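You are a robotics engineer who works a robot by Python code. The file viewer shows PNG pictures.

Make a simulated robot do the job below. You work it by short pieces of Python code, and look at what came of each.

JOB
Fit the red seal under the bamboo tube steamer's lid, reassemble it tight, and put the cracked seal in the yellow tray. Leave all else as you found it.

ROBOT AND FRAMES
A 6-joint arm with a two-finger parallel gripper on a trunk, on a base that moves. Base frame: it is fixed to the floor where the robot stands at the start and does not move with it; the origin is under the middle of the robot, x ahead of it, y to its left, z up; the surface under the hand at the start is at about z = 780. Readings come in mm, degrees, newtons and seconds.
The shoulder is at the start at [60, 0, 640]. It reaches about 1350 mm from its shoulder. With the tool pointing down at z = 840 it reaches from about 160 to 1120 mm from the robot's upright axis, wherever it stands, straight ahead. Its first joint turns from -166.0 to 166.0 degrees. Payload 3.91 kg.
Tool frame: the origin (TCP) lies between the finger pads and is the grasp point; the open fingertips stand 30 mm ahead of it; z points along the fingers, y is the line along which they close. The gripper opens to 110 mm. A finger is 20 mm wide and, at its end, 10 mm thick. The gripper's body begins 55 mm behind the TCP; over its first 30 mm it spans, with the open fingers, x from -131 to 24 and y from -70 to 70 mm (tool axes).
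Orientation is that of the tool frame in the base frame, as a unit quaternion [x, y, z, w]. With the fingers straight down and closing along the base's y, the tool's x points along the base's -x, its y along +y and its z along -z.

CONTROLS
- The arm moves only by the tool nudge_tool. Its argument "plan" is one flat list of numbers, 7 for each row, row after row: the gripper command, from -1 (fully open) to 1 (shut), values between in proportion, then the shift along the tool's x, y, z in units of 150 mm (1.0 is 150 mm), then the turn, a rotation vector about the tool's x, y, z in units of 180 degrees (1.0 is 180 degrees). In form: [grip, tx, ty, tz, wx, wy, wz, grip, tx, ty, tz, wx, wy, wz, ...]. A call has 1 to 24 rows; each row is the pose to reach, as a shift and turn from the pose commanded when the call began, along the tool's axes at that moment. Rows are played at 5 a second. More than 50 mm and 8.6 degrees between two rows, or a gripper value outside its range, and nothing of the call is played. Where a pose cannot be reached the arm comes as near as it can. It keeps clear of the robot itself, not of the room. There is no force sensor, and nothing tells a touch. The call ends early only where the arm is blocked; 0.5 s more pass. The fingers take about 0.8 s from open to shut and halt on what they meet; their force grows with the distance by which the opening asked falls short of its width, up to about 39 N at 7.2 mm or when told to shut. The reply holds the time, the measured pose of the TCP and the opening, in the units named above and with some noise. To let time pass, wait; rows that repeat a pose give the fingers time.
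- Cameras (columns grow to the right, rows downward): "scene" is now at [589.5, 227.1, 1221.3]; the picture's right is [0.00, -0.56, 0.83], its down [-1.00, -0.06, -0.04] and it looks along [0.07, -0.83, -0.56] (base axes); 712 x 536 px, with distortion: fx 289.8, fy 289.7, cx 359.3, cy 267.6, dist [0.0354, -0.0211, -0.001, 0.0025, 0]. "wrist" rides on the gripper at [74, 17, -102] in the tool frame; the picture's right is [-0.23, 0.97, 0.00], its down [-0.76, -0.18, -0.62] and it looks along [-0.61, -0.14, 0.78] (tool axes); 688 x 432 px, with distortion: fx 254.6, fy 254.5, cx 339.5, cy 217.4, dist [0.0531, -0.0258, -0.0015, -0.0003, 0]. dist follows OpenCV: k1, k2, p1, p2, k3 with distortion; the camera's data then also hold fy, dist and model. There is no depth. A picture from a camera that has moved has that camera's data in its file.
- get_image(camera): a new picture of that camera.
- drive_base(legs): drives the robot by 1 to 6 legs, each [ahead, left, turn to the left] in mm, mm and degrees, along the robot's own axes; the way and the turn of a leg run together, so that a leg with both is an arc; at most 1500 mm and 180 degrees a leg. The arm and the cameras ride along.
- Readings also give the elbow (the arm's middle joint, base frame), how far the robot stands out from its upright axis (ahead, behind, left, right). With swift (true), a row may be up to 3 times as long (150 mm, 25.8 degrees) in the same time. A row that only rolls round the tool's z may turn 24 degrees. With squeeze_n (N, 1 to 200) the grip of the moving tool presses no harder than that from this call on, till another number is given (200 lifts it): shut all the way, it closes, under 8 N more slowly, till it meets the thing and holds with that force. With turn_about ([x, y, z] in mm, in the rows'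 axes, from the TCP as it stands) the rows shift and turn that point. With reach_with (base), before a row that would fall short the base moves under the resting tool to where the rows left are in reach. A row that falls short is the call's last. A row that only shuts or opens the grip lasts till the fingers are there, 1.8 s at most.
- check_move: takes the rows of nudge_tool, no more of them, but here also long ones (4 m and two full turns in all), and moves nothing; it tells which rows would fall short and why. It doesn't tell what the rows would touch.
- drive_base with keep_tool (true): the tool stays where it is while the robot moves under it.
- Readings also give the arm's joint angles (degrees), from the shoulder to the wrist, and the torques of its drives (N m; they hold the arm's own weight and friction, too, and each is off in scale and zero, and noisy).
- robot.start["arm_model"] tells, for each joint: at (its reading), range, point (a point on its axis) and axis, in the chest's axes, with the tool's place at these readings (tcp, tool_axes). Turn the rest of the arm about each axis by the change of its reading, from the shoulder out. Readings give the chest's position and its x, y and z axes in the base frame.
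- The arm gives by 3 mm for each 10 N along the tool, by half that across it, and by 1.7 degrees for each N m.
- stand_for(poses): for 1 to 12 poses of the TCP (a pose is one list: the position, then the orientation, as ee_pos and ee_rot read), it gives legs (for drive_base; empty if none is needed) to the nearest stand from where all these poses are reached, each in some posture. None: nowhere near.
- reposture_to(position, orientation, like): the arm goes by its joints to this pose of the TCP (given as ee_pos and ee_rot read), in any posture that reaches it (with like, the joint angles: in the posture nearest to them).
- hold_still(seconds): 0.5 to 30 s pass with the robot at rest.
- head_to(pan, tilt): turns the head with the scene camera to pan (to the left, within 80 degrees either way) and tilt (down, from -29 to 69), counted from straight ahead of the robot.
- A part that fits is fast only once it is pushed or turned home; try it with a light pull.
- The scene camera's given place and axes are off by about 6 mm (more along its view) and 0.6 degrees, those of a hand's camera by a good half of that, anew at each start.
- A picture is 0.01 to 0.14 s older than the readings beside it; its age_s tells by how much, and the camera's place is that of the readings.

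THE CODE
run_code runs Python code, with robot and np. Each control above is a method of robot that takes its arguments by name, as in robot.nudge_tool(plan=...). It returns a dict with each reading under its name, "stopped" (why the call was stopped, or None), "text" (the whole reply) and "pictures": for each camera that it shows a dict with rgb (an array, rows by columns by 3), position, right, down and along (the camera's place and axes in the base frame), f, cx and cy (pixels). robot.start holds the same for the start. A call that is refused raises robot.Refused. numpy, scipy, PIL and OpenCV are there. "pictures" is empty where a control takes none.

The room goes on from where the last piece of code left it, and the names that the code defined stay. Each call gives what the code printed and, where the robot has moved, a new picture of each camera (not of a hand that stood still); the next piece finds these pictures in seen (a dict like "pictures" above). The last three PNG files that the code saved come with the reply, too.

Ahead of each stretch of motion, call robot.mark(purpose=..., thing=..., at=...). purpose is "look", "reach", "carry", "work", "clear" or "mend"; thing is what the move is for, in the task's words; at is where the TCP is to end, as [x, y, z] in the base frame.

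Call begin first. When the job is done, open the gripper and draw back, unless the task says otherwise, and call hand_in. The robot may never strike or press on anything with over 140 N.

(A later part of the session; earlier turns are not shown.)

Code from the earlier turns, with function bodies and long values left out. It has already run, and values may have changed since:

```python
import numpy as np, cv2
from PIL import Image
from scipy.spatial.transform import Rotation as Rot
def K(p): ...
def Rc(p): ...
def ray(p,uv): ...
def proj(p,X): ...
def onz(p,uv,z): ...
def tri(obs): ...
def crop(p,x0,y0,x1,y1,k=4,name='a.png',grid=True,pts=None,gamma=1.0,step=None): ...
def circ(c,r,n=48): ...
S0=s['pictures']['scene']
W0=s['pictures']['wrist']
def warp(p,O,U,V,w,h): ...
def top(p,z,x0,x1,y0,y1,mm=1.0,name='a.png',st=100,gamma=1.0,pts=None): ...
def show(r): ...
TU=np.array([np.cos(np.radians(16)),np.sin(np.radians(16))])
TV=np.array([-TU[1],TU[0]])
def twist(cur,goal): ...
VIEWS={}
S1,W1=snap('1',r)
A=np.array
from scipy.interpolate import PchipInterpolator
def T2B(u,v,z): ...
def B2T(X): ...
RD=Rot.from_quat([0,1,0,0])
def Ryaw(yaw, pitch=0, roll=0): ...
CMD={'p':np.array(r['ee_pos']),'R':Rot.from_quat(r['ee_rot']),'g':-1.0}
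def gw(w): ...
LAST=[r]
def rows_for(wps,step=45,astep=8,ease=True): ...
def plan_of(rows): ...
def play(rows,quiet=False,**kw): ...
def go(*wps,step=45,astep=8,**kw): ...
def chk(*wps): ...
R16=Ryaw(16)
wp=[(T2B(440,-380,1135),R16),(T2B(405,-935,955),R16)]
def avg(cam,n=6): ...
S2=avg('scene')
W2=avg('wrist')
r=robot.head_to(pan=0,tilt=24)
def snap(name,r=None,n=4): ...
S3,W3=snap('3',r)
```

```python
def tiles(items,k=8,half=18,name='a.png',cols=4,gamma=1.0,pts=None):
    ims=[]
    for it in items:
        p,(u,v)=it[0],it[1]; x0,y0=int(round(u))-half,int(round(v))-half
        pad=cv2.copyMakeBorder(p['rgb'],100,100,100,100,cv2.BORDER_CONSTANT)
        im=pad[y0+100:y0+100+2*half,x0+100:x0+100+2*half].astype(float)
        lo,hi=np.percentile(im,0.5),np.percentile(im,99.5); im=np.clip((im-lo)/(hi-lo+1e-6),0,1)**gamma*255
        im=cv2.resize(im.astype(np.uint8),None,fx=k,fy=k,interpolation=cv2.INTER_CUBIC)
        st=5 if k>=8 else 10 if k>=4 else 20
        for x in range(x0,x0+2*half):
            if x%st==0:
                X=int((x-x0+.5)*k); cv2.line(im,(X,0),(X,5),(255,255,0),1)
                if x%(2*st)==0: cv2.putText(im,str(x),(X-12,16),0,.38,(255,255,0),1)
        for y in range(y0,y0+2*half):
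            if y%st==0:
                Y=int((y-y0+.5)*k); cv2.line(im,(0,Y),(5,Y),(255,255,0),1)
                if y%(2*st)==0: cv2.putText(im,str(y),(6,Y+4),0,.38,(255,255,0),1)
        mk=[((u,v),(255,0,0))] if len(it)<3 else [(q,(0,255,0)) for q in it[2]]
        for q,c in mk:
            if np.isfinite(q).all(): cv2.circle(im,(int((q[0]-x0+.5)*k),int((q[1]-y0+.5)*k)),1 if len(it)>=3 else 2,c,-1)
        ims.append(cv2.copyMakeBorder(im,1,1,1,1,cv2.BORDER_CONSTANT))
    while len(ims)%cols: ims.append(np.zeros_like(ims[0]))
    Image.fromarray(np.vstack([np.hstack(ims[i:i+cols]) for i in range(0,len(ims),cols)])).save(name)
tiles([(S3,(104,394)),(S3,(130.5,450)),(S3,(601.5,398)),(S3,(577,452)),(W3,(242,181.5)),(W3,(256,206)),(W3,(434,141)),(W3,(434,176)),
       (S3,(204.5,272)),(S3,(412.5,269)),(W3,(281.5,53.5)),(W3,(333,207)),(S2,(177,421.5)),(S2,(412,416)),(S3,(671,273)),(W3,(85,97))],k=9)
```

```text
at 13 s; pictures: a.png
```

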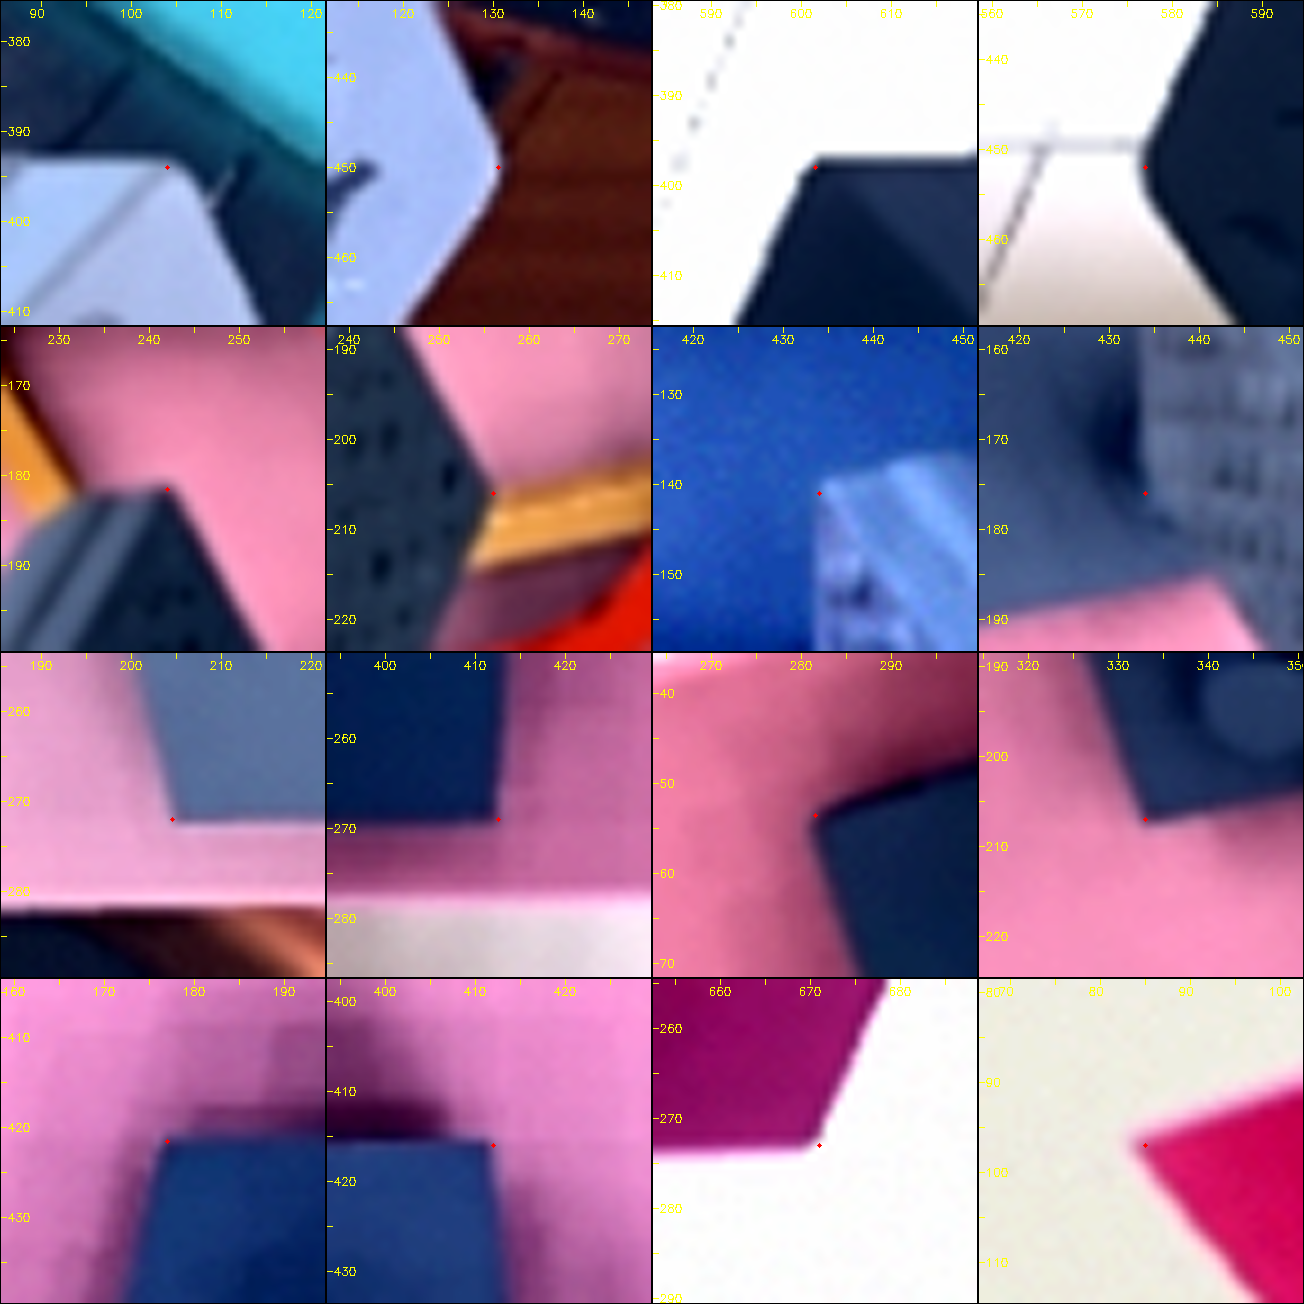

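```python
from scipy.optimize import least_squares
from scipy.ndimage import map_coordinates, gaussian_filter
def mount():
    ps=[];rs=[];seen_=set()
    for n,v in VIEWS.items():
        key=tuple(np.round(v['wrist']['position'],0))
        if key in seen_: continue
        seen_.add(key)
        R=Rot.from_quat(v['rot']); ps.append(R.inv().apply(v['wrist']['position']-v['pos'])); rs.append(R.inv()*Rot.from_matrix(Rc(v['wrist']).T))
    return np.mean(ps,0),Rot.concatenate(rs).mean(),len(ps)
MP,MR,_=mount(); print(MP, MR.as_matrix().T*100)
def toolpose(v):
    v=VIEWS[v] if isinstance(v,str) else v
    R=Rot.from_matrix(Rc(v['wrist']).T)*MR.inv(); return v['wrist']['position']-R.apply(MP),R
PAR={};PRI={}
def par(n,val,sig=None,mean=None):
    PAR[n]=np.atleast_1d(np.array(val,float)); PRI[n]=None if sig is None else (PAR[n].copy() if mean is None else np.array(mean,float),np.broadcast_to(np.array(sig,float),PAR[n].shape).copy())
par('scene',np.zeros(6),[4,4,6,.6,.6,.6]); par('wrist',np.zeros(6),[2.5,2.5,3.5,.35,.35,.35])
def vpar(n):
    if 'v'+n not in PAR:
        par('v'+n,np.zeros(6),[3,3,1,.1,.1,.3] if n=='0' else [.3,.3,.3,.04,.04,.04])
        if abs(VIEWS[n]['head'][1]-24)>1 or abs(VIEWS[n]['head'][0])>1: par('h'+n,np.zeros(6),[1.5,1.5,1.5,.15,.15,.15])
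def campose(p,P=None,slack=True):
    P=P or PAR; R=Rc(p).T; o=np.array(p['position'],float); d=P[p['cam']].copy(); n=p['view']
    if slack and p['cam']=='scene' and 'h'+n in P: d=d+P['h'+n]
    o=o+R@d[:3]; R=R@Rot.from_rotvec(np.radians(d[3:])).as_matrix()
    if slack and 'v'+n in P:
        e=P['v'+n]; c=VIEWS[n]['pos']; Q=Rot.from_rotvec(np.radians(e[3:])).as_matrix(); o=c+Q@(o-c)+e[:3]; R=Q@R
    return o,R
def C(p,slack=True):
    o,R=campose(p,slack=slack); q=dict(p); q['position']=o; q['right'],q['down'],q['along']=R.T; return q
def nrm(p,uv):
    n=cv2.undistortPointsIter(np.array(uv,float).reshape(-1,1,2),K(p),np.array(p['dist'],float),None,None,(3,50,1e-9)).reshape(-1,2)
    return np.c_[n,np.ones(len(n))]
OBS={}
def ob(key,p,kind,fn,uv,sig=0.5,tool=False):
    uv=np.array(uv,float).reshape(-1,2)
    if not tool: vpar(p['view'])
    OBS[(key,p['view'],p['cam'])]=dict(p=p,kind=kind,fn=fn,uv=uv,sig=sig,tool=tool,n=nrm(p,uv),nu=nrm(p,uv+[1,0]),nv=nrm(p,uv+[0,1]),tp=toolpose(p['view']) if tool else None)
def obres(o,P,cache):
    p=o['p'];k=(p['view'],p['cam'],o['tool'])
    if k not in cache:
        c,R=campose(p,P,slack=not o['tool'])
        if o['tool']:
            t,Rt=o['tp']; Rm=Rt.as_matrix(); c=Rm.T@(c-t); R=Rm.T@R
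        cache[k]=(c,R)
    c,R=cache[k]; m=o['fn'](P)
    if o['kind']=='pt':
        Y=(np.array(m).reshape(-1,3)-c)@R; return ((Y[:,:2]/Y[:,2:]-o['n'][:,:2])*p['f']).ravel()
    def e(n):
        d=n@R.T
        if o['kind']=='circ':
            if len(m)==4: X=c+d*((m[2]-c[2])/d[:,2])[:,None]; return np.hypot(X[:,0]-m[0],X[:,1]-m[1])-m[3]
            N=np.array([m[4],m[5],1.]); X=c+d*(((np.array(m[:3])-c)@N)/(d@N))[:,None]; return np.linalg.norm(X-np.array(m[:3]),axis=1)-m[3]
        if o['kind']=='cyl':
            N=np.array([0,0,1.]) if len(m)==4 else np.array([m[4],m[5],1.]); w=np.cross(d,N); w/=np.linalg.norm(w,axis=1)[:,None]; return np.abs(w@(np.array(m[:3])-c))-m[3]
        if o['kind']=='line':
            w=np.cross(np.array(m[0])-c,np.array(m[1])-c); return d@w/np.linalg.norm(w)
    e0=e(o['n']); return e0/np.hypot(e(o['nu'])-e0,e(o['nv'])-e0)
class Rec(dict):
    def __getitem__(s,k): s.used.add(k); return dict.__getitem__(s,k)
def solve(free=None,keys=None,verbose=True):
    obs={k:o for k,o in OBS.items() if keys is None or keys(k)}
    dep={}
    for k,o in obs.items():
        P=Rec(PAR);P.used=set();obres(o,P,{});dep[k]=P.used
    used=set().union(*dep.values())
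    names=[n for n in PAR if n in used and (free is None or free(n))]
    obs={k:o for k,o in obs.items() if dep[k]&set(names)}
    sl={};i=0
    for n in names: sl[n]=slice(i,i+len(PAR[n]));i+=len(PAR[n])
    N=i
    for it in range(25):
        H=np.zeros((N,N));g=np.zeros(N);cache={}
        r0={k:obres(o,PAR,cache) for k,o in obs.items()}
        J={k:np.zeros((len(r0[k]),N)) for k in obs}
        for n in names:
            ks=[k for k in obs if n in dep[k]]
            iscam=n in('scene','wrist') or (n[0] in 'vh' and n[1:] in VIEWS)
            for j in range(len(PAR[n])):
                PAR[n][j]+=1e-4; ca={} if iscam else cache
                for k in ks: J[k][:,sl[n].start+j]=(obres(obs[k],PAR,ca)-r0[k])/1e-4
                PAR[n][j]-=1e-4
        for k,o in obs.items():
            sg=o['sig']; w=1/sg**2/(1+(r0[k]/(2*sg if it>1 else 8*sg))**2)
            if o['kind']!='pt': w=w*min(1,6/len(w))
            H+=J[k].T@(J[k]*w[:,None]); g+=J[k].T@(w*r0[k])
        for n in names:
            ii=np.arange(N)[sl[n]]
            if PRI[n] is not None: H[ii,ii]+=1/PRI[n][1]**2; g[ii]+=(PAR[n]-PRI[n][0])/PRI[n][1]**2
            else: H[ii,ii]+=1e-6
        dx=-np.linalg.solve(H,g)
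        for n in names: PAR[n]+=dx[sl[n]]
        if np.abs(dx).max()<0.01 and it>2: break
    sd=np.sqrt(np.diag(np.linalg.inv(H)))
    if verbose:
        with np.printoptions(precision=2):
            for n in names:
                if verbose==2 or not(n[0] in 'vh' and n[1:] in VIEWS): print(n,PAR[n],'+-',sd[sl[n]])
        print(it,'; '.join('%s/%s%s %.2f'%(k[0],k[2][0],k[1],np.sqrt(np.mean(r0[k]**2))) for k in obs if np.sqrt(np.mean(r0[k]**2))>obs[k]['sig']*1.2))
def addpt(n,obs,sig=0.6):
    if n not in PAR: par(n,tri([(C(p),A(u)) for p,u in obs])[0])
    for p,u in obs: ob(n,p,'pt',lambda P,n=n:P[n],u,sig)
def blob(p,uv,half=20):
    x0,y0=int(uv[0])-half,int(uv[1])-half; g=p['rgb'][y0:y0+2*half,x0:x0+2*half].astype(float).mean(2)
    g=cv2.resize(g,None,fx=8,fy=8,interpolation=cv2.INTER_CUBIC); c=half*8
    th=(np.median(g[c-16:c+16,c-16:c+16])+np.median(g))/2
    nl,lab=cv2.connectedComponents((g<th).astype(np.uint8)); m=(lab==lab[c,c]).astype(np.uint8)
    ct=max(cv2.findContours(m,cv2.RETR_EXTERNAL,cv2.CHAIN_APPROX_NONE)[0],key=len)[:,0,:]
    return ((ct[::max(1,len(ct)//24)]+.5)/8-.5)+[x0,y0]
par('tip',[9,30],[3,.4])
for p,L in ((S3,[((-1,1),(105.5,392.8)),((1,1),(131.5,450)),((-1,-1),(600.8,397)),((1,-1),(576,452))]),(W3,[((1,-1),(242.3,181)),((-1,-1),(256.3,206)),((1,1),(433.4,139.8)),((-1,1),(433.6,175.5))])):
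    for (a,b),uv in L: ob('tip%d%d'%(a,b),p,'pt',lambda P,a=a,b=b:[a*P['tip'][0],b*55,P['tip'][1]],uv,0.8,tool=True)
par('rackz',[720])
holes={'H1':((230,241.5),(437.5,38.5)),'H2':((306,240.5),(373,58.5)),'H3':((382,239.5),(314.5,76)),'h1_':((210.5,147.5),(438,113.5)),'h2_':((297,146.5),(383,128)),'h3_':((383.5,145),(332.5,141))}
par('Hr',[11,6])
for n,(a,b) in holes.items():
    n=n.replace('h','g'); par(n,onz(S3,a,720)[:2]); j=0 if n[0]=='H' else 1
    for p,u in ((S3,a),(W3,b)): ob(n,p,'circ',lambda P,n=n,j=j:[*P[n],P['rackz'][0],P['Hr'][j]],blob(p,u),0.4)
for n,o in {'rkNR':[(S3,(412.5,269.3)),(W3,(281,53.3)),(S0,(403,285))],'rkFR':[(S2,(412,415.6)),(W3,(333,207.5)),(S0,(396,231)),(W1,(23.5,201))],'rkFL':[(S2,(176.5,421)),(W1,(84,184.5))],'rkNL':[(S3,(204.7,272.3)),(S0,(380,301))]}.items():
    par(n,onz(o[0][0],o[0][1],720)[:2])
    for p,u in o: ob(n,p,'pt',lambda P,n=n:[*P[n],P['rackz'][0]],u,0.5 if p['view'] in '23' else 1.2)
for n,p,u in (('g1_',W1,(33.5,144.5)),('g2_',W1,(10,152.3)),('H1',S0,(382.5,290.3)),('H2',S0,(391.3,284.8)),('H3',S0,(399,279.8))): ob(n,p,'pt',lambda P,n=n:[*P[n],P['rackz'][0]],u,0.6)
addpt('tabNR',[(S3,(670.7,273)),(W3,(83.5,96.7))],0.8)
addpt('nA',[(S0,(278.7,323.7)),(W0,(129.5,201)),(S1,(604,415)),(W1,(322.3,148.5))])
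addpt('nB',[(S0,(180,191)),(W0,(245.5,248.5)),(S1,(460,196)),(W1,(394,227.5))])
addpt('brass',[(S0,(268.5,238.5)),(W1,(336,212))],1)
addpt('tLtop',[(S0,(358.5,259)),(S1,(628,249))],1.5)
addpt('tRtop',[(S0,(405.5,248.5)),(W0,(79.5,334))],1.5)
solve(verbose=2)
```

```text
[  74.6   17.4 -101.8] [[-22.7  97.4  -0.1]
 [-76.1 -17.8 -62.3]
 [-60.7 -14.1  78.2]]
scene [ 0.4   2.06 15.11  0.69  0.62 -0.35] +- [0.28 0.32 0.38 0.19 0.12 0.08]
wrist [ 1.97  2.03 -0.56 -0.02 -0.06 -0.13] +- [0.46 0.62 0.57 0.17 0.1  0.08]
tip [ 9.42 29.71] +- [0.13 0.38]
rackz [718.64] +- [1.26]
Hr [12.17  7.29] +- [0.08 0.07]
H1 [ 592.8  -683.64] +- [0.82 0.8 ]
v3 [ 0.13  0.07 -0.03  0.   -0.01 -0.  ] +- [0.29 0.3  0.3  0.04 0.04 0.04]
H2 [ 613.75 -750.11] +- [0.75 0.59]
H3 [ 634.61 -816.55] +- [0.71 0.52]
g1_ [ 668.65 -659.76] +- [0.76 0.92]
g2_ [ 689.61 -726.17] +- [0.75 0.64]
g3_ [ 710.54 -792.65] +- [0.76 0.49]
rkNR [ 614.7  -853.81] +- [0.82 0.68]
v0 [ 0.75  0.2   0.38 -0.06  0.01 -0.06] +- [1.47 1.96 0.9  0.09 0.1  0.19]
h0 [-1.4   0.32 -0.62 -0.07  0.   -0.03] +- [1.03 1.15 1.23 0.13 0.12 0.14]
rkFR [ 823.73 -787.92] +- [1.29 0.88]
v2 [-0.07 -0.02 -0.02 -0.    0.01  0.  ] +- [0.3  0.3  0.3  0.04 0.04 0.04]
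h2 [ 0.08  1.77 -0.39 -0.09  0.01 -0.01] +- [1.03 1.13 1.39 0.14 0.14 0.15]
v1 [-0.08 -0.05  0.02 -0.01  0.   -0.02] +- [0.3  0.3  0.3  0.04 0.04 0.04]
h1 [ 2.    0.04 -0.21  0.02  0.09  0.03] +- [0.93 1.06 1.07 0.14 0.14 0.14]
rkFL [ 764.86 -598.57] +- [1.39 1.73]
rkNL [ 555.54 -664.06] +- [1.1  1.02]
tabNR [  679.16 -1113.06   700.79] +- [1.09 2.89 2.83]
nA [548.25 -34.94 927.58] +- [0.96 0.84 1.99]
nB [681.17  86.28 926.11] +- [1.6  0.96 2.15]
brass [651.49 -12.69 930.23] +- [1.81 1.54 2.84]
tLtop [ 614.58   25.48 1086.51] +- [1.31 1.18 2.38]
tRtop [ 633.64  -59.94 1087.32] +- [2.63 6.22 3.23]
7 tip-11/w3 3.02; rkFL/w1 1.69
at 13 s; pictures: none, as the robot has not moved
```

```python
def edges(p,pts3,closed=True,rng=4,sel=None,mink=4.,sm=0.8,pol=0):
    uv=proj(C(p),pts3); t=(np.roll(uv,-1,0)-np.roll(uv,1,0)) if closed else np.gradient(uv,axis=0)
    t/=np.linalg.norm(t,axis=1)[:,None]; n=np.c_[t[:,1],-t[:,0]]
    im=gaussian_filter(p['rgb'].astype(float),(sm,sm,0)); h,w=im.shape[:2]; ss=np.arange(-rng-1,rng+1.01,.25); out=[]
    for i in range(len(uv)):
        if not np.isfinite(uv[i]).all() or not np.isfinite(n[i]).all() or not(3<uv[i,0]<w-4 and 3<uv[i,1]<h-4): continue
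        if sel is not None and not sel(i,uv[i]): continue
        pr=np.zeros((len(ss),3))
        for a in (-1,0,1):
            q=uv[i]+ss[:,None]*n[i]+a*t[i]
            pr+=np.array([map_coordinates(im[...,c],[q[:,1],q[:,0]],order=1,mode='nearest') for c in range(3)]).T/3
        d=(pr[4:]-pr[:-4]); g=np.linalg.norm(d,axis=1) if pol==0 else np.maximum(pol*d.sum(1)/1.7,0); s2=ss[2:-2]; j=np.argmax(g)
        if g[j]<mink or j<2 or j>len(g)-3: continue
        ww=np.maximum(g[max(0,j-4):j+5]-0.7*g[j],0); out.append(uv[i]+n[i]*(ww@s2[max(0,j-4):j+5])/ww.sum())
    return np.array(out).reshape(-1,2)
def mcirc(m,n=48):
    X=circ(m,m[3],n)
    if len(m)>4: X[:,2]-=(X[:,0]-m[0])*m[4]+(X[:,1]-m[1])*m[5]
    return X
def ecirc(key,p,fn,n=48,sig=0.5,**kw):
    e=edges(p,mcirc(fn(PAR),n),**kw)
    if len(e)>=3: ob(key,p,'circ',fn,e,sig)
    return e
def silh(p,m,z0,z1,side,n=8):
    o=C(p)['position']; d=np.array(m[:2])-o[:2]; D=np.linalg.norm(d); a=np.arctan2(-d[1],-d[0])+side*np.arccos(min(1,m[3]/D))
    return np.c_[np.full(n,m[0]+m[3]*np.cos(a)),np.full(n,m[1]+m[3]*np.sin(a)),np.linspace(z0,z1,n)]
def ecyl(key,p,fn,z0,z1,sides=(1,-1),sig=0.5,**kw):
    e=np.vstack([edges(p,silh(p,fn(PAR),z0,z1,s_),closed=False,**kw) for s_ in sides])
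    if len(e)>=3: ob(key,p,'cyl',fn,e,sig)
    return e
def view(p,x0,y0,x1,y1,k=4,name='a.png',pts=None,gamma=1.0,keys=None,step=None):
    crop(C(p),x0,y0,x1,y1,k,name,pts=pts,gamma=gamma,step=step); im=np.array(Image.open(name))
    for kk,o in OBS.items():
        if kk[1]==p['view'] and kk[2]==p['cam'] and (keys is None or keys(kk[0])):
            for u in o['uv']: cv2.circle(im,(int((u[0]-x0+.5)*k),int((u[1]-y0+.5)*k)),1,(255,0,255),-1)
    Image.fromarray(im).save(name)
def toolpts(v,X):
    t,R=toolpose(v); return t+R.apply(np.array(X,float))
print(proj(C(W3,False),toolpts('3',[[-9.4,55,29.7],[9.4,55,29.7]])))
# rough lid fit from hand-picked rim points
par('lid',[651,-12,907,86])
flid=lambda P:P['lid']
ob('lid',S0,'circ',flid,[(240,166.5),(260,170),(200,181),(184,222),(183,250),(198,286),(220,307),(250,314.5),(275,310),(296,290),(307.5,235)],1)
ob('lid',W1,'circ',flid,[(280,200),(284,182),(300,161.5),(340,153),(360,158),(380,173),(391.3,198),(320,242.5)],1)
ob('lid',S1,'circ',flid,[(461,255),(480,204),(520,169),(580,148),(700,175),(475,312),(520,360),(620,387.5),(700,366)],1)
ob('lid',W0,'circ',flid,[(131,222),(135,237),(140,206),(165,197.5),(190,201),(210,208)],1)
solve(free=lambda n:n=='lid')
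for p in (S0,W1,S1,W0): print(len(ecirc('lid',p,flid,n=72,rng=2)))
solve(verbose=True)
view(S0,130,130,430,350,4,'a.png',pts=mcirc(PAR['lid']))
view(W1,250,90,420,275,6,'b.png',pts=mcirc(PAR['lid']))
```

```text
[[432.3 171.4]
 [432.3 140.6]]
lid [649.75 -12.93 910.8   89.4 ] +- [0.46 0.51 0.94 0.35]
5 
61
49
49
50
scene [ 0.42  2.06 15.1   0.69  0.61 -0.35] +- [0.27 0.31 0.38 0.18 0.12 0.08]
wrist [ 2.02  2.02 -0.62 -0.02 -0.06 -0.14] +- [0.44 0.6  0.56 0.16 0.1  0.08]
tip [ 9.42 29.7 ] +- [0.13 0.38]
rackz [718.66] +- [1.22]
Hr [12.17  7.29] +- [0.08 0.07]
H1 [ 592.8  -683.62] +- [0.79 0.78]
H2 [ 613.74 -750.09] +- [0.72 0.57]
H3 [ 634.6  -816.53] +- [0.69 0.52]
g1_ [ 668.65 -659.75] +- [0.72 0.89]
g2_ [ 689.6  -726.15] +- [0.71 0.62]
g3_ [ 710.53 -792.63] +- [0.73 0.48]
rkNR [ 614.69 -853.79] +- [0.8  0.67]
rkFR [ 823.73 -787.91] +- [1.25 0.88]
rkFL [ 764.85 -598.57] +- [1.36 1.7 ]
rkNL [ 555.53 -664.03] +- [1.07 1.  ]
tabNR [  679.14 -1113.16   700.67] +- [1.07 2.87 2.81]
nA [548.57 -34.93 927.83] +- [0.88 0.76 1.91]
nB [681.4   86.29 926.67] +- [1.52 0.87 1.98]
brass [651.82 -12.77 930.2 ] +- [1.78 1.54 2.78]
tLtop [ 614.97   25.41 1086.55] +- [1.25 1.1  2.3 ]
tRtop [ 634.06  -60.32 1087.54] +- [2.59 6.03 3.13]
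lid [649.87 -12.73 912.24  89.12] +- [1.27 0.64 1.81 0.51]
5 tip11/w3 1.01; tip-11/w3 3.02; rkFL/w1 1.70; lid/w1 0.75; lid/w0 0.77
at 13 s; pictures: a.png, b.png
```

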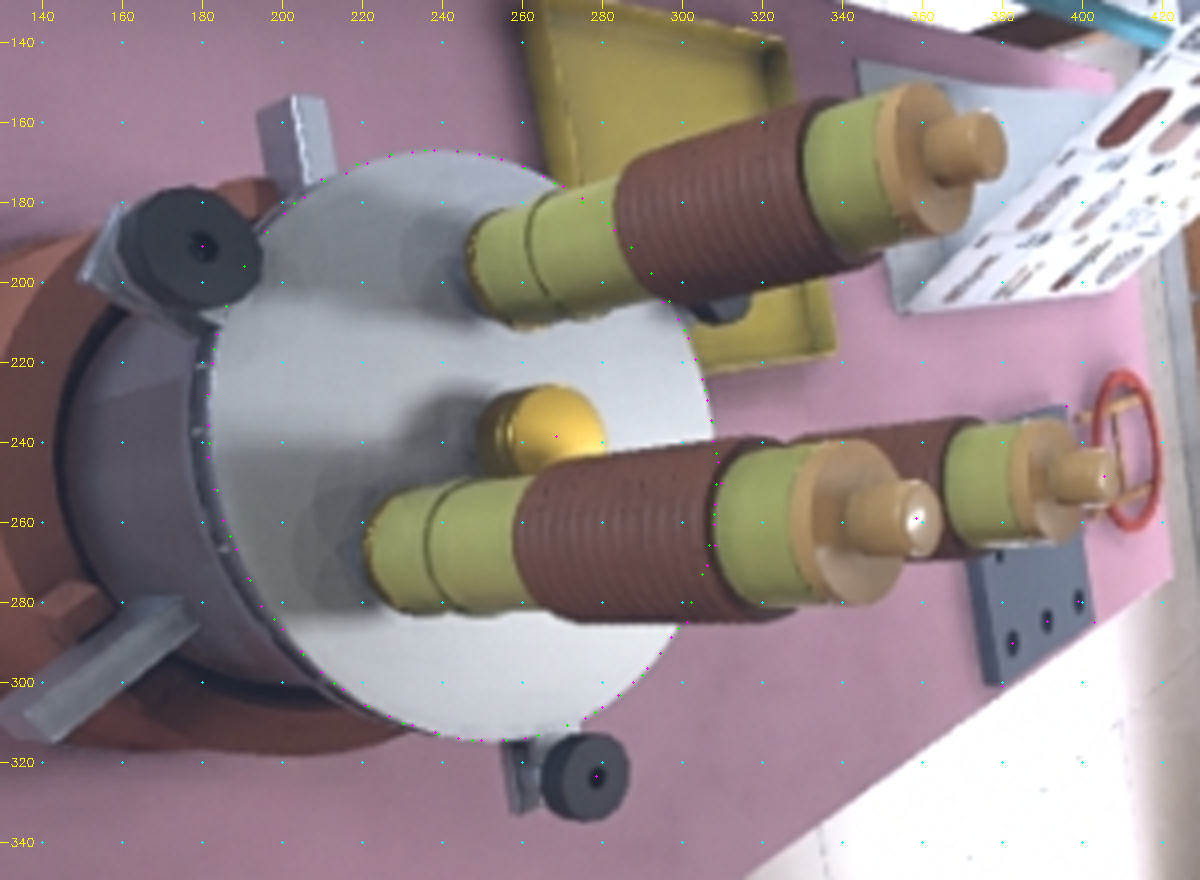

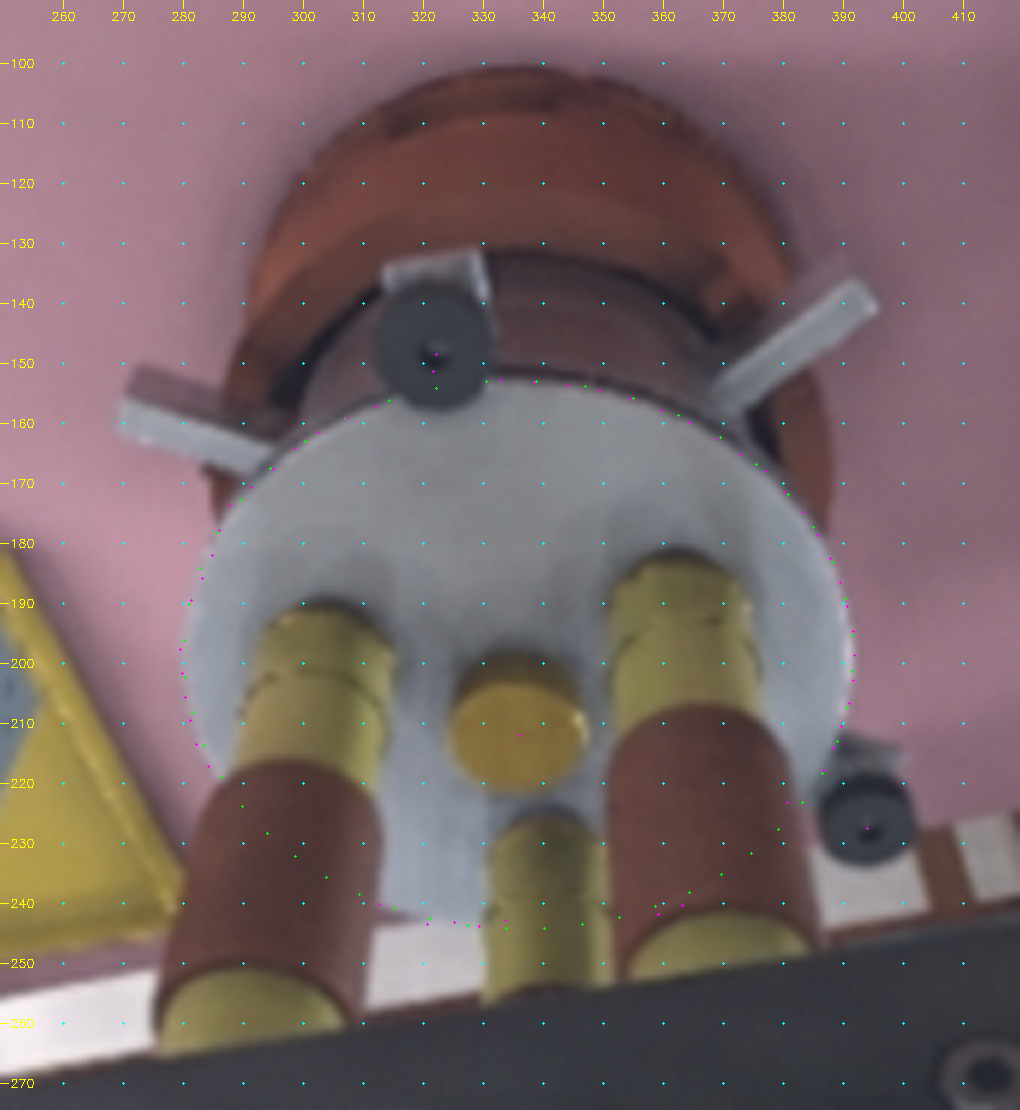

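```python
del OBS[('tip-11','3','wrist')]
for k in [k for k in OBS if k[0] in('tLtop','tRtop')]: del OBS[k]
par('tL',[615,25.4]);par('tR',[634,-62]);par('tF',[700,-1])
par('tz',[925,985,1040,1068,1086],30);par('tr',[17.5,20.5,18.5,8.5],5)
def ft(t,iz,ir): return lambda P:[*P[t],P['tz'][iz],P['tr'][ir]]
for t,p,iz,ir,uv in [('tL',S0,0,0,[(221,266),(226,255),(225,278)]),('tF',S0,0,0,[(246.5,196),(252,185),(252,208)]),('tL',W1,0,0,[(362,181.5),(353,186),(372,186)]),('tR',W1,0,0,[(303,190),(295,194),(313,195)]),('tF',W1,0,0,[(341,225),(333,228),(348,228)]),
 ('tL',S0,1,1,[(258,265),(262,250),(264,280)]),('tF',S0,1,1,[(283,183),(287,172),(291,201)]),('tL',W1,1,1,[(367,206.5),(355,211),(379,213)]),('tR',W1,1,1,[(298,216),(288,219),(310,221)]),('tF',S1,1,1,[(593,145),(600,160),(620,172),(640,175),(660,172)]),
 ('tL',S1,2,1,[(511.5,268),(522,241),(520,296),(545,315)]),('tL',S0,2,1,[(306.5,262)]),
 ('tL',S1,3,2,[(532,255),(560,213),(610,201),(660,217),(683,260),(660,306),(610,321),(560,307)]),('tL',S0,3,2,[(331,260),(345,240),(356,262),(345,280.5)]),('tF',S0,3,2,[(352,168),(359,150.5),(373,175),(365,188)]),('tR',S0,3,2,[(386,250),(393,234.5),(393,265)]),
 ('tL',S1,4,3,[(630,218.5),(668,250),(660,268),(655,226)]),('tL',S0,4,3,[(364.5,259),(358,249.5),(358,268.5)]),('tF',S0,4,3,[(381,167),(375,157.5)])]:
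    ob('%s_%d'%(t,iz),p,'circ',ft(t,iz,ir),uv,0.9)
loc=lambda n:n in('tL','tR','tF','tz','tr')
solve(free=loc,verbose=False)
for t,p,sd in [('tL',S0,(1,-1)),('tF',S0,(1,-1)),('tL',W1,(1,-1)),('tR',W1,(1,-1)),('tR',S0,(1,-1)),('tR',W0,(1,-1)),('tF',S1,(1,-1))]:
    ecyl(t+'_w',p,ft(t,1,1),PAR['tz'][1]+(35 if (t=='tR' and p is S0) else 8),PAR['tz'][2]-5,sd,rng=3)
# pegs
par('pz',[730,11],[10,4])
for n,o in {'p1':[(S2,(195.5,465)),(S3,(173,16))],'p2':[(S2,(289,462.5)),(S3,(281,15)),(W3,(392,183.5))],'p3':[(S2,(381,460.5)),(S3,(388,14)),(W3,(346.3,193.3))]}.items():
    X,e=tri([(C(p),A(u)) for p,u in o]); print(n,X,e); par(n,X[:2])
    for p,u in o: ob(n,p,'pt',lambda P,n=n:[*P[n],P['pz'][0]],u,1.)
par('ring',[796,-960,722]);par('ringr',[84,72])
fro=lambda P:[*P['ring'],P['ringr'][0]];fri=lambda P:[*P['ring'],P['ringr'][1]]
ob('ro',W3,'circ',fro,[(168,172),(185,143),(212,135),(260,151),(286,195),(275,222),(250,232.5)],1);ob('ri',W3,'circ',fri,[(177,172),(190,151),(215,145),(250,154),(278,195),(268,218)],1)
ob('ro',S3,'circ',fro,[(505,100),(520,160),(590,200),(670,170),(520,40)],1);ob('ri',S3,'circ',fri,[(522,100),(535,155),(590,185.5),(670,152)],1)
ob('ro',S2,'circ',fro,[(580,391),(505,490),(530,410),(660,420)],2)
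solve()
view(S0,130,130,430,350,4,'a.png',pts=np.vstack([mcirc(ft(t,iz,ir)(PAR),32) for t in('tL','tR','tF') for iz,ir in((0,0),(1,1),(2,1),(3,2),(4,3))]),keys=lambda k:False)
pp=np.vstack([mcirc(fro(PAR)),mcirc(fri(PAR))]+[mcirc([*PAR[n],*PAR['pz']],24) for n in('p1','p2','p3')])
view(S2,140,370,712,536,3,'b.png',pts=pp);view(S3,130,0,712,220,3,'c.png',pts=pp)
```

```text
p1 [ 744.6 -635.1  732.1] [array([-1. ,  0.2]), array([1.1, 0. ])]
p2 [ 765.4 -702.1  730.6] [array([-0.2,  0.1]), array([ 0.6, -0. ]), array([ 0.2, -0. ])]
p3 [ 786.1 -768.9  730.6] [array([-0.3,  0.1]), array([ 0.2, -0.4]), array([-0.1, -0.1])]
scene [ 0.62  2.15 15.06  0.8   0.51 -0.33] +- [0.23 0.26 0.37 0.14 0.1  0.07]
wrist [ 2.1   1.82 -0.98 -0.13 -0.04 -0.08] +- [0.42 0.57 0.55 0.14 0.09 0.07]
tip [ 9.38 29.74] +- [0.12 0.38]
rackz [718.54] +- [1.05]
Hr [12.18  7.3 ] +- [0.08 0.07]
H1 [ 593.11 -683.14] +- [0.72 0.66]
H2 [ 614.05 -749.7 ] +- [0.66 0.5 ]
H3 [ 634.88 -816.19] +- [0.62 0.48]
g1_ [ 669.05 -659.27] +- [0.63 0.74]
g2_ [ 689.98 -725.8 ] +- [0.61 0.54]
g3_ [ 710.86 -792.37] +- [0.62 0.46]
rkNR [ 614.95 -853.43] +- [0.74 0.65]
rkFR [ 824.35 -787.09] +- [1.01 0.72]
rkFL [ 765.25 -597.22] +- [1.09 1.23]
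rkNL [ 555.87 -663.53] +- [1.01 0.86]
tabNR [  679.17 -1113.17   699.87] +- [1.   2.83 2.77]
nA [548.6  -34.61 928.51] +- [0.84 0.7  1.83]
nB [681.21  86.35 927.83] +- [1.44 0.8  1.88]
brass [651.78 -12.47 931.1 ] +- [1.72 1.52 2.72]
lid [649.76 -12.45 913.15  88.96] +- [1.19 0.59 1.73 0.49]
tL [614.74  25.69] +- [1.02 0.49]
tR [634.12 -61.87] +- [1.06 0.54]
tF [700.18  -1.28] +- [1.42 0.56]
tz [ 923.74  991.2  1051.11 1073.21 1087.94] +- [2.32 1.44 1.58 1.17 1.19]
tr [15.98 20.31 17.1   7.3 ] +- [0.73 0.13 0.16 0.22]
pz [730.34  11.  ] +- [2.08 4.  ]
p1 [ 745.17 -633.34] +- [0.85 1.34]
p2 [ 765.9  -701.39] +- [0.89 0.87]
p3 [ 786.49 -768.43] +- [0.98 0.68]
ring [ 803.31 -952.64  713.79] +- [1.11 1.15 1.84]
ringr [87.9  75.18] +- [0.6  0.64]
6 tip11/w3 1.34; rkFL/w1 2.05; lid/w1 0.76; lid/w0 0.80; tL_2/s1 1.66; tL_w/w1 1.36; tF_w/s1 0.92; ro/s3 1.40
at 13 s; pictures: a.png, b.png, c.png
```

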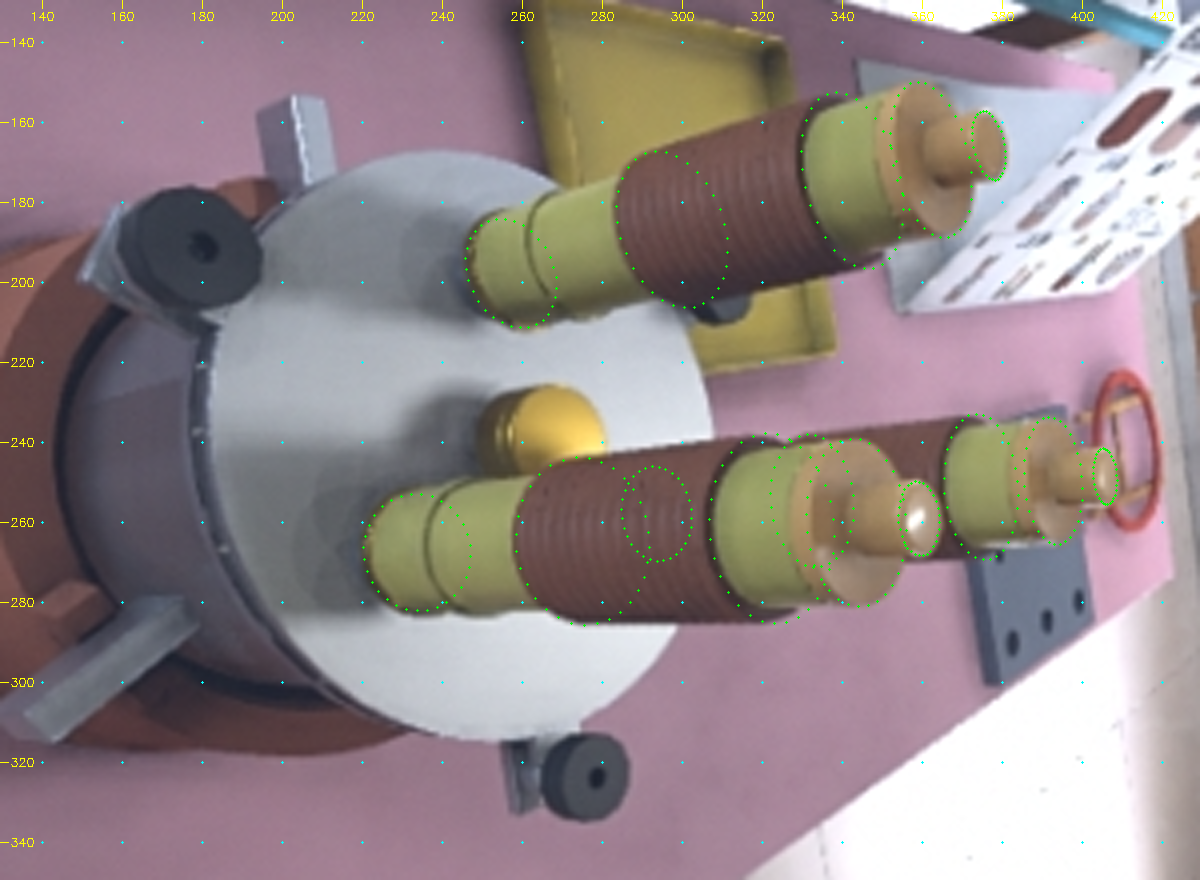

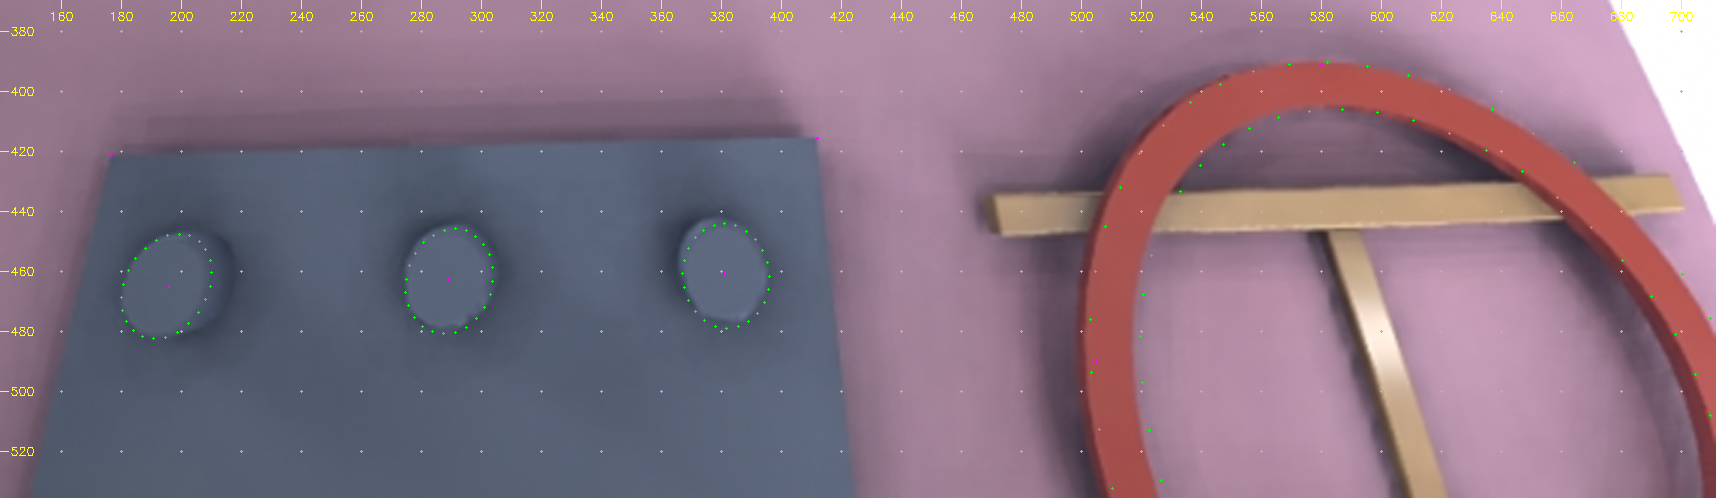

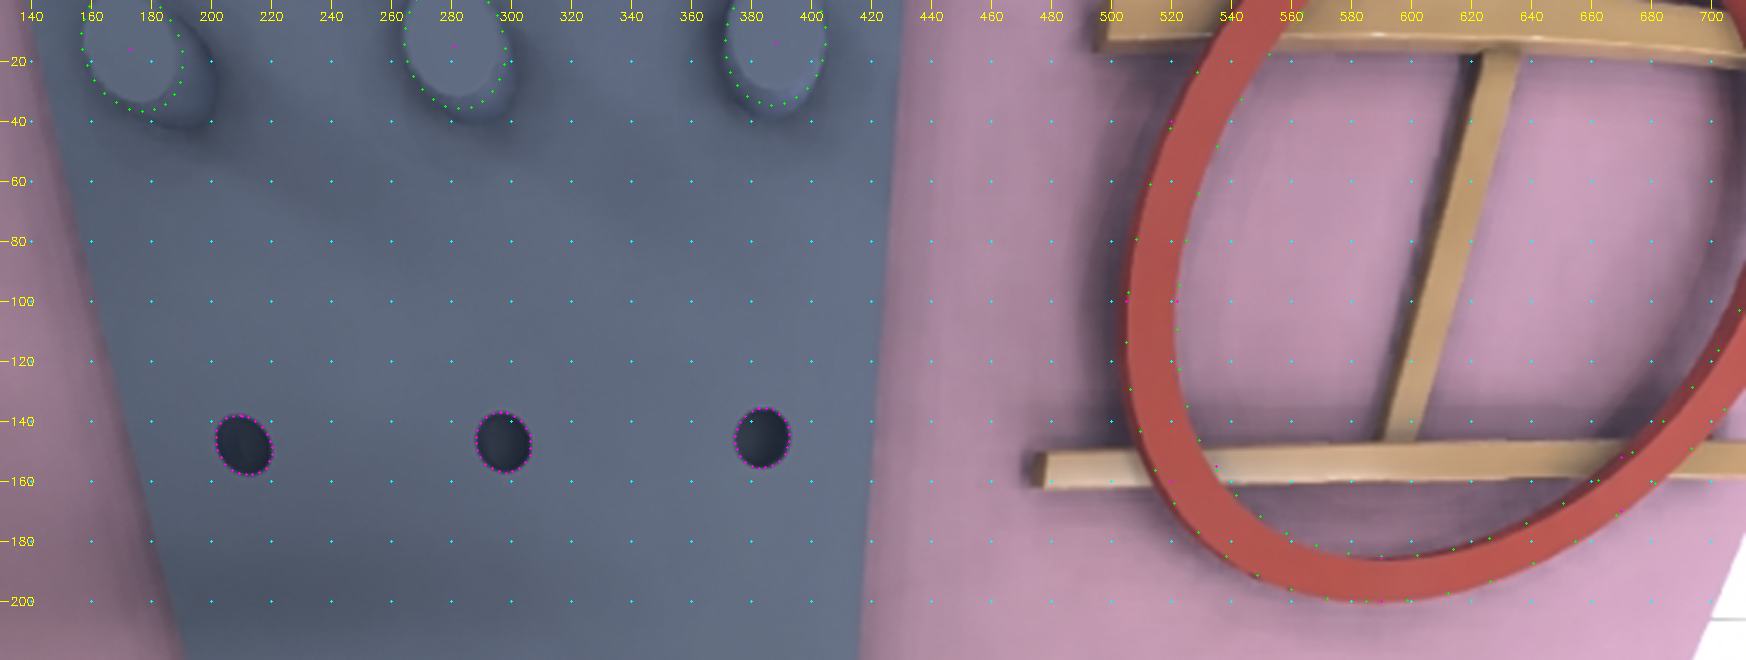

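```python
def offs():
    v=list(VIEWS.values())[-1]; t,R=toolpose(v)
    return t-v['cmd']['p'],np.degrees((R*v['cmd']['R'].inv()).as_rotvec())
print(offs())
tF=PAR['tF']
robot.mark(purpose='reach',thing='far bamboo tube',at=[tF[0],tF[1],1043])
wp=[([660,-450,1090],R16,gw(90)),([690,-170,1150],R16,gw(64)),([tF[0],tF[1],1135],R16,gw(64))]
chk(*wp); r=go(*wp)
S4,W4=snap('4')
with np.printoptions(precision=2): print(offs())
pp=np.vstack([mcirc(ft(t,iz,ir)(PAR),32) for t in('tL','tR','tF') for iz,ir in((0,0),(2,1),(3,2),(4,3))]+[mcirc(PAR['lid'],96)])
view(S4,0,0,712,536,2,'a.png',pts=pp,step=50);view(W4,150,0,500,290,4,'b.png',pts=pp)
```

```text
(array([ 1.5, -0.9, -0.4]), array([-0. ,  0.1,  0.1]))
20 every row is in reach
t 17.9 pos [699.4, -1.7, 1137.7] err [-0.8 -0.4  2.7] [0.2 0.  0.2] w 64.1 J [-22.5, 8.8, 0.0, 72.6, 0.2, 98.3, 22.5] tq [-1.3, -34.44, -0.44, -18.54, -0.26, -0.28, 0.05] stop None
(array([-0.48,  1.69,  2.06]), array([0.23, 0.14, 0.21]))
at 18 s; pictures: scene, wrist, a.png, b.png
```

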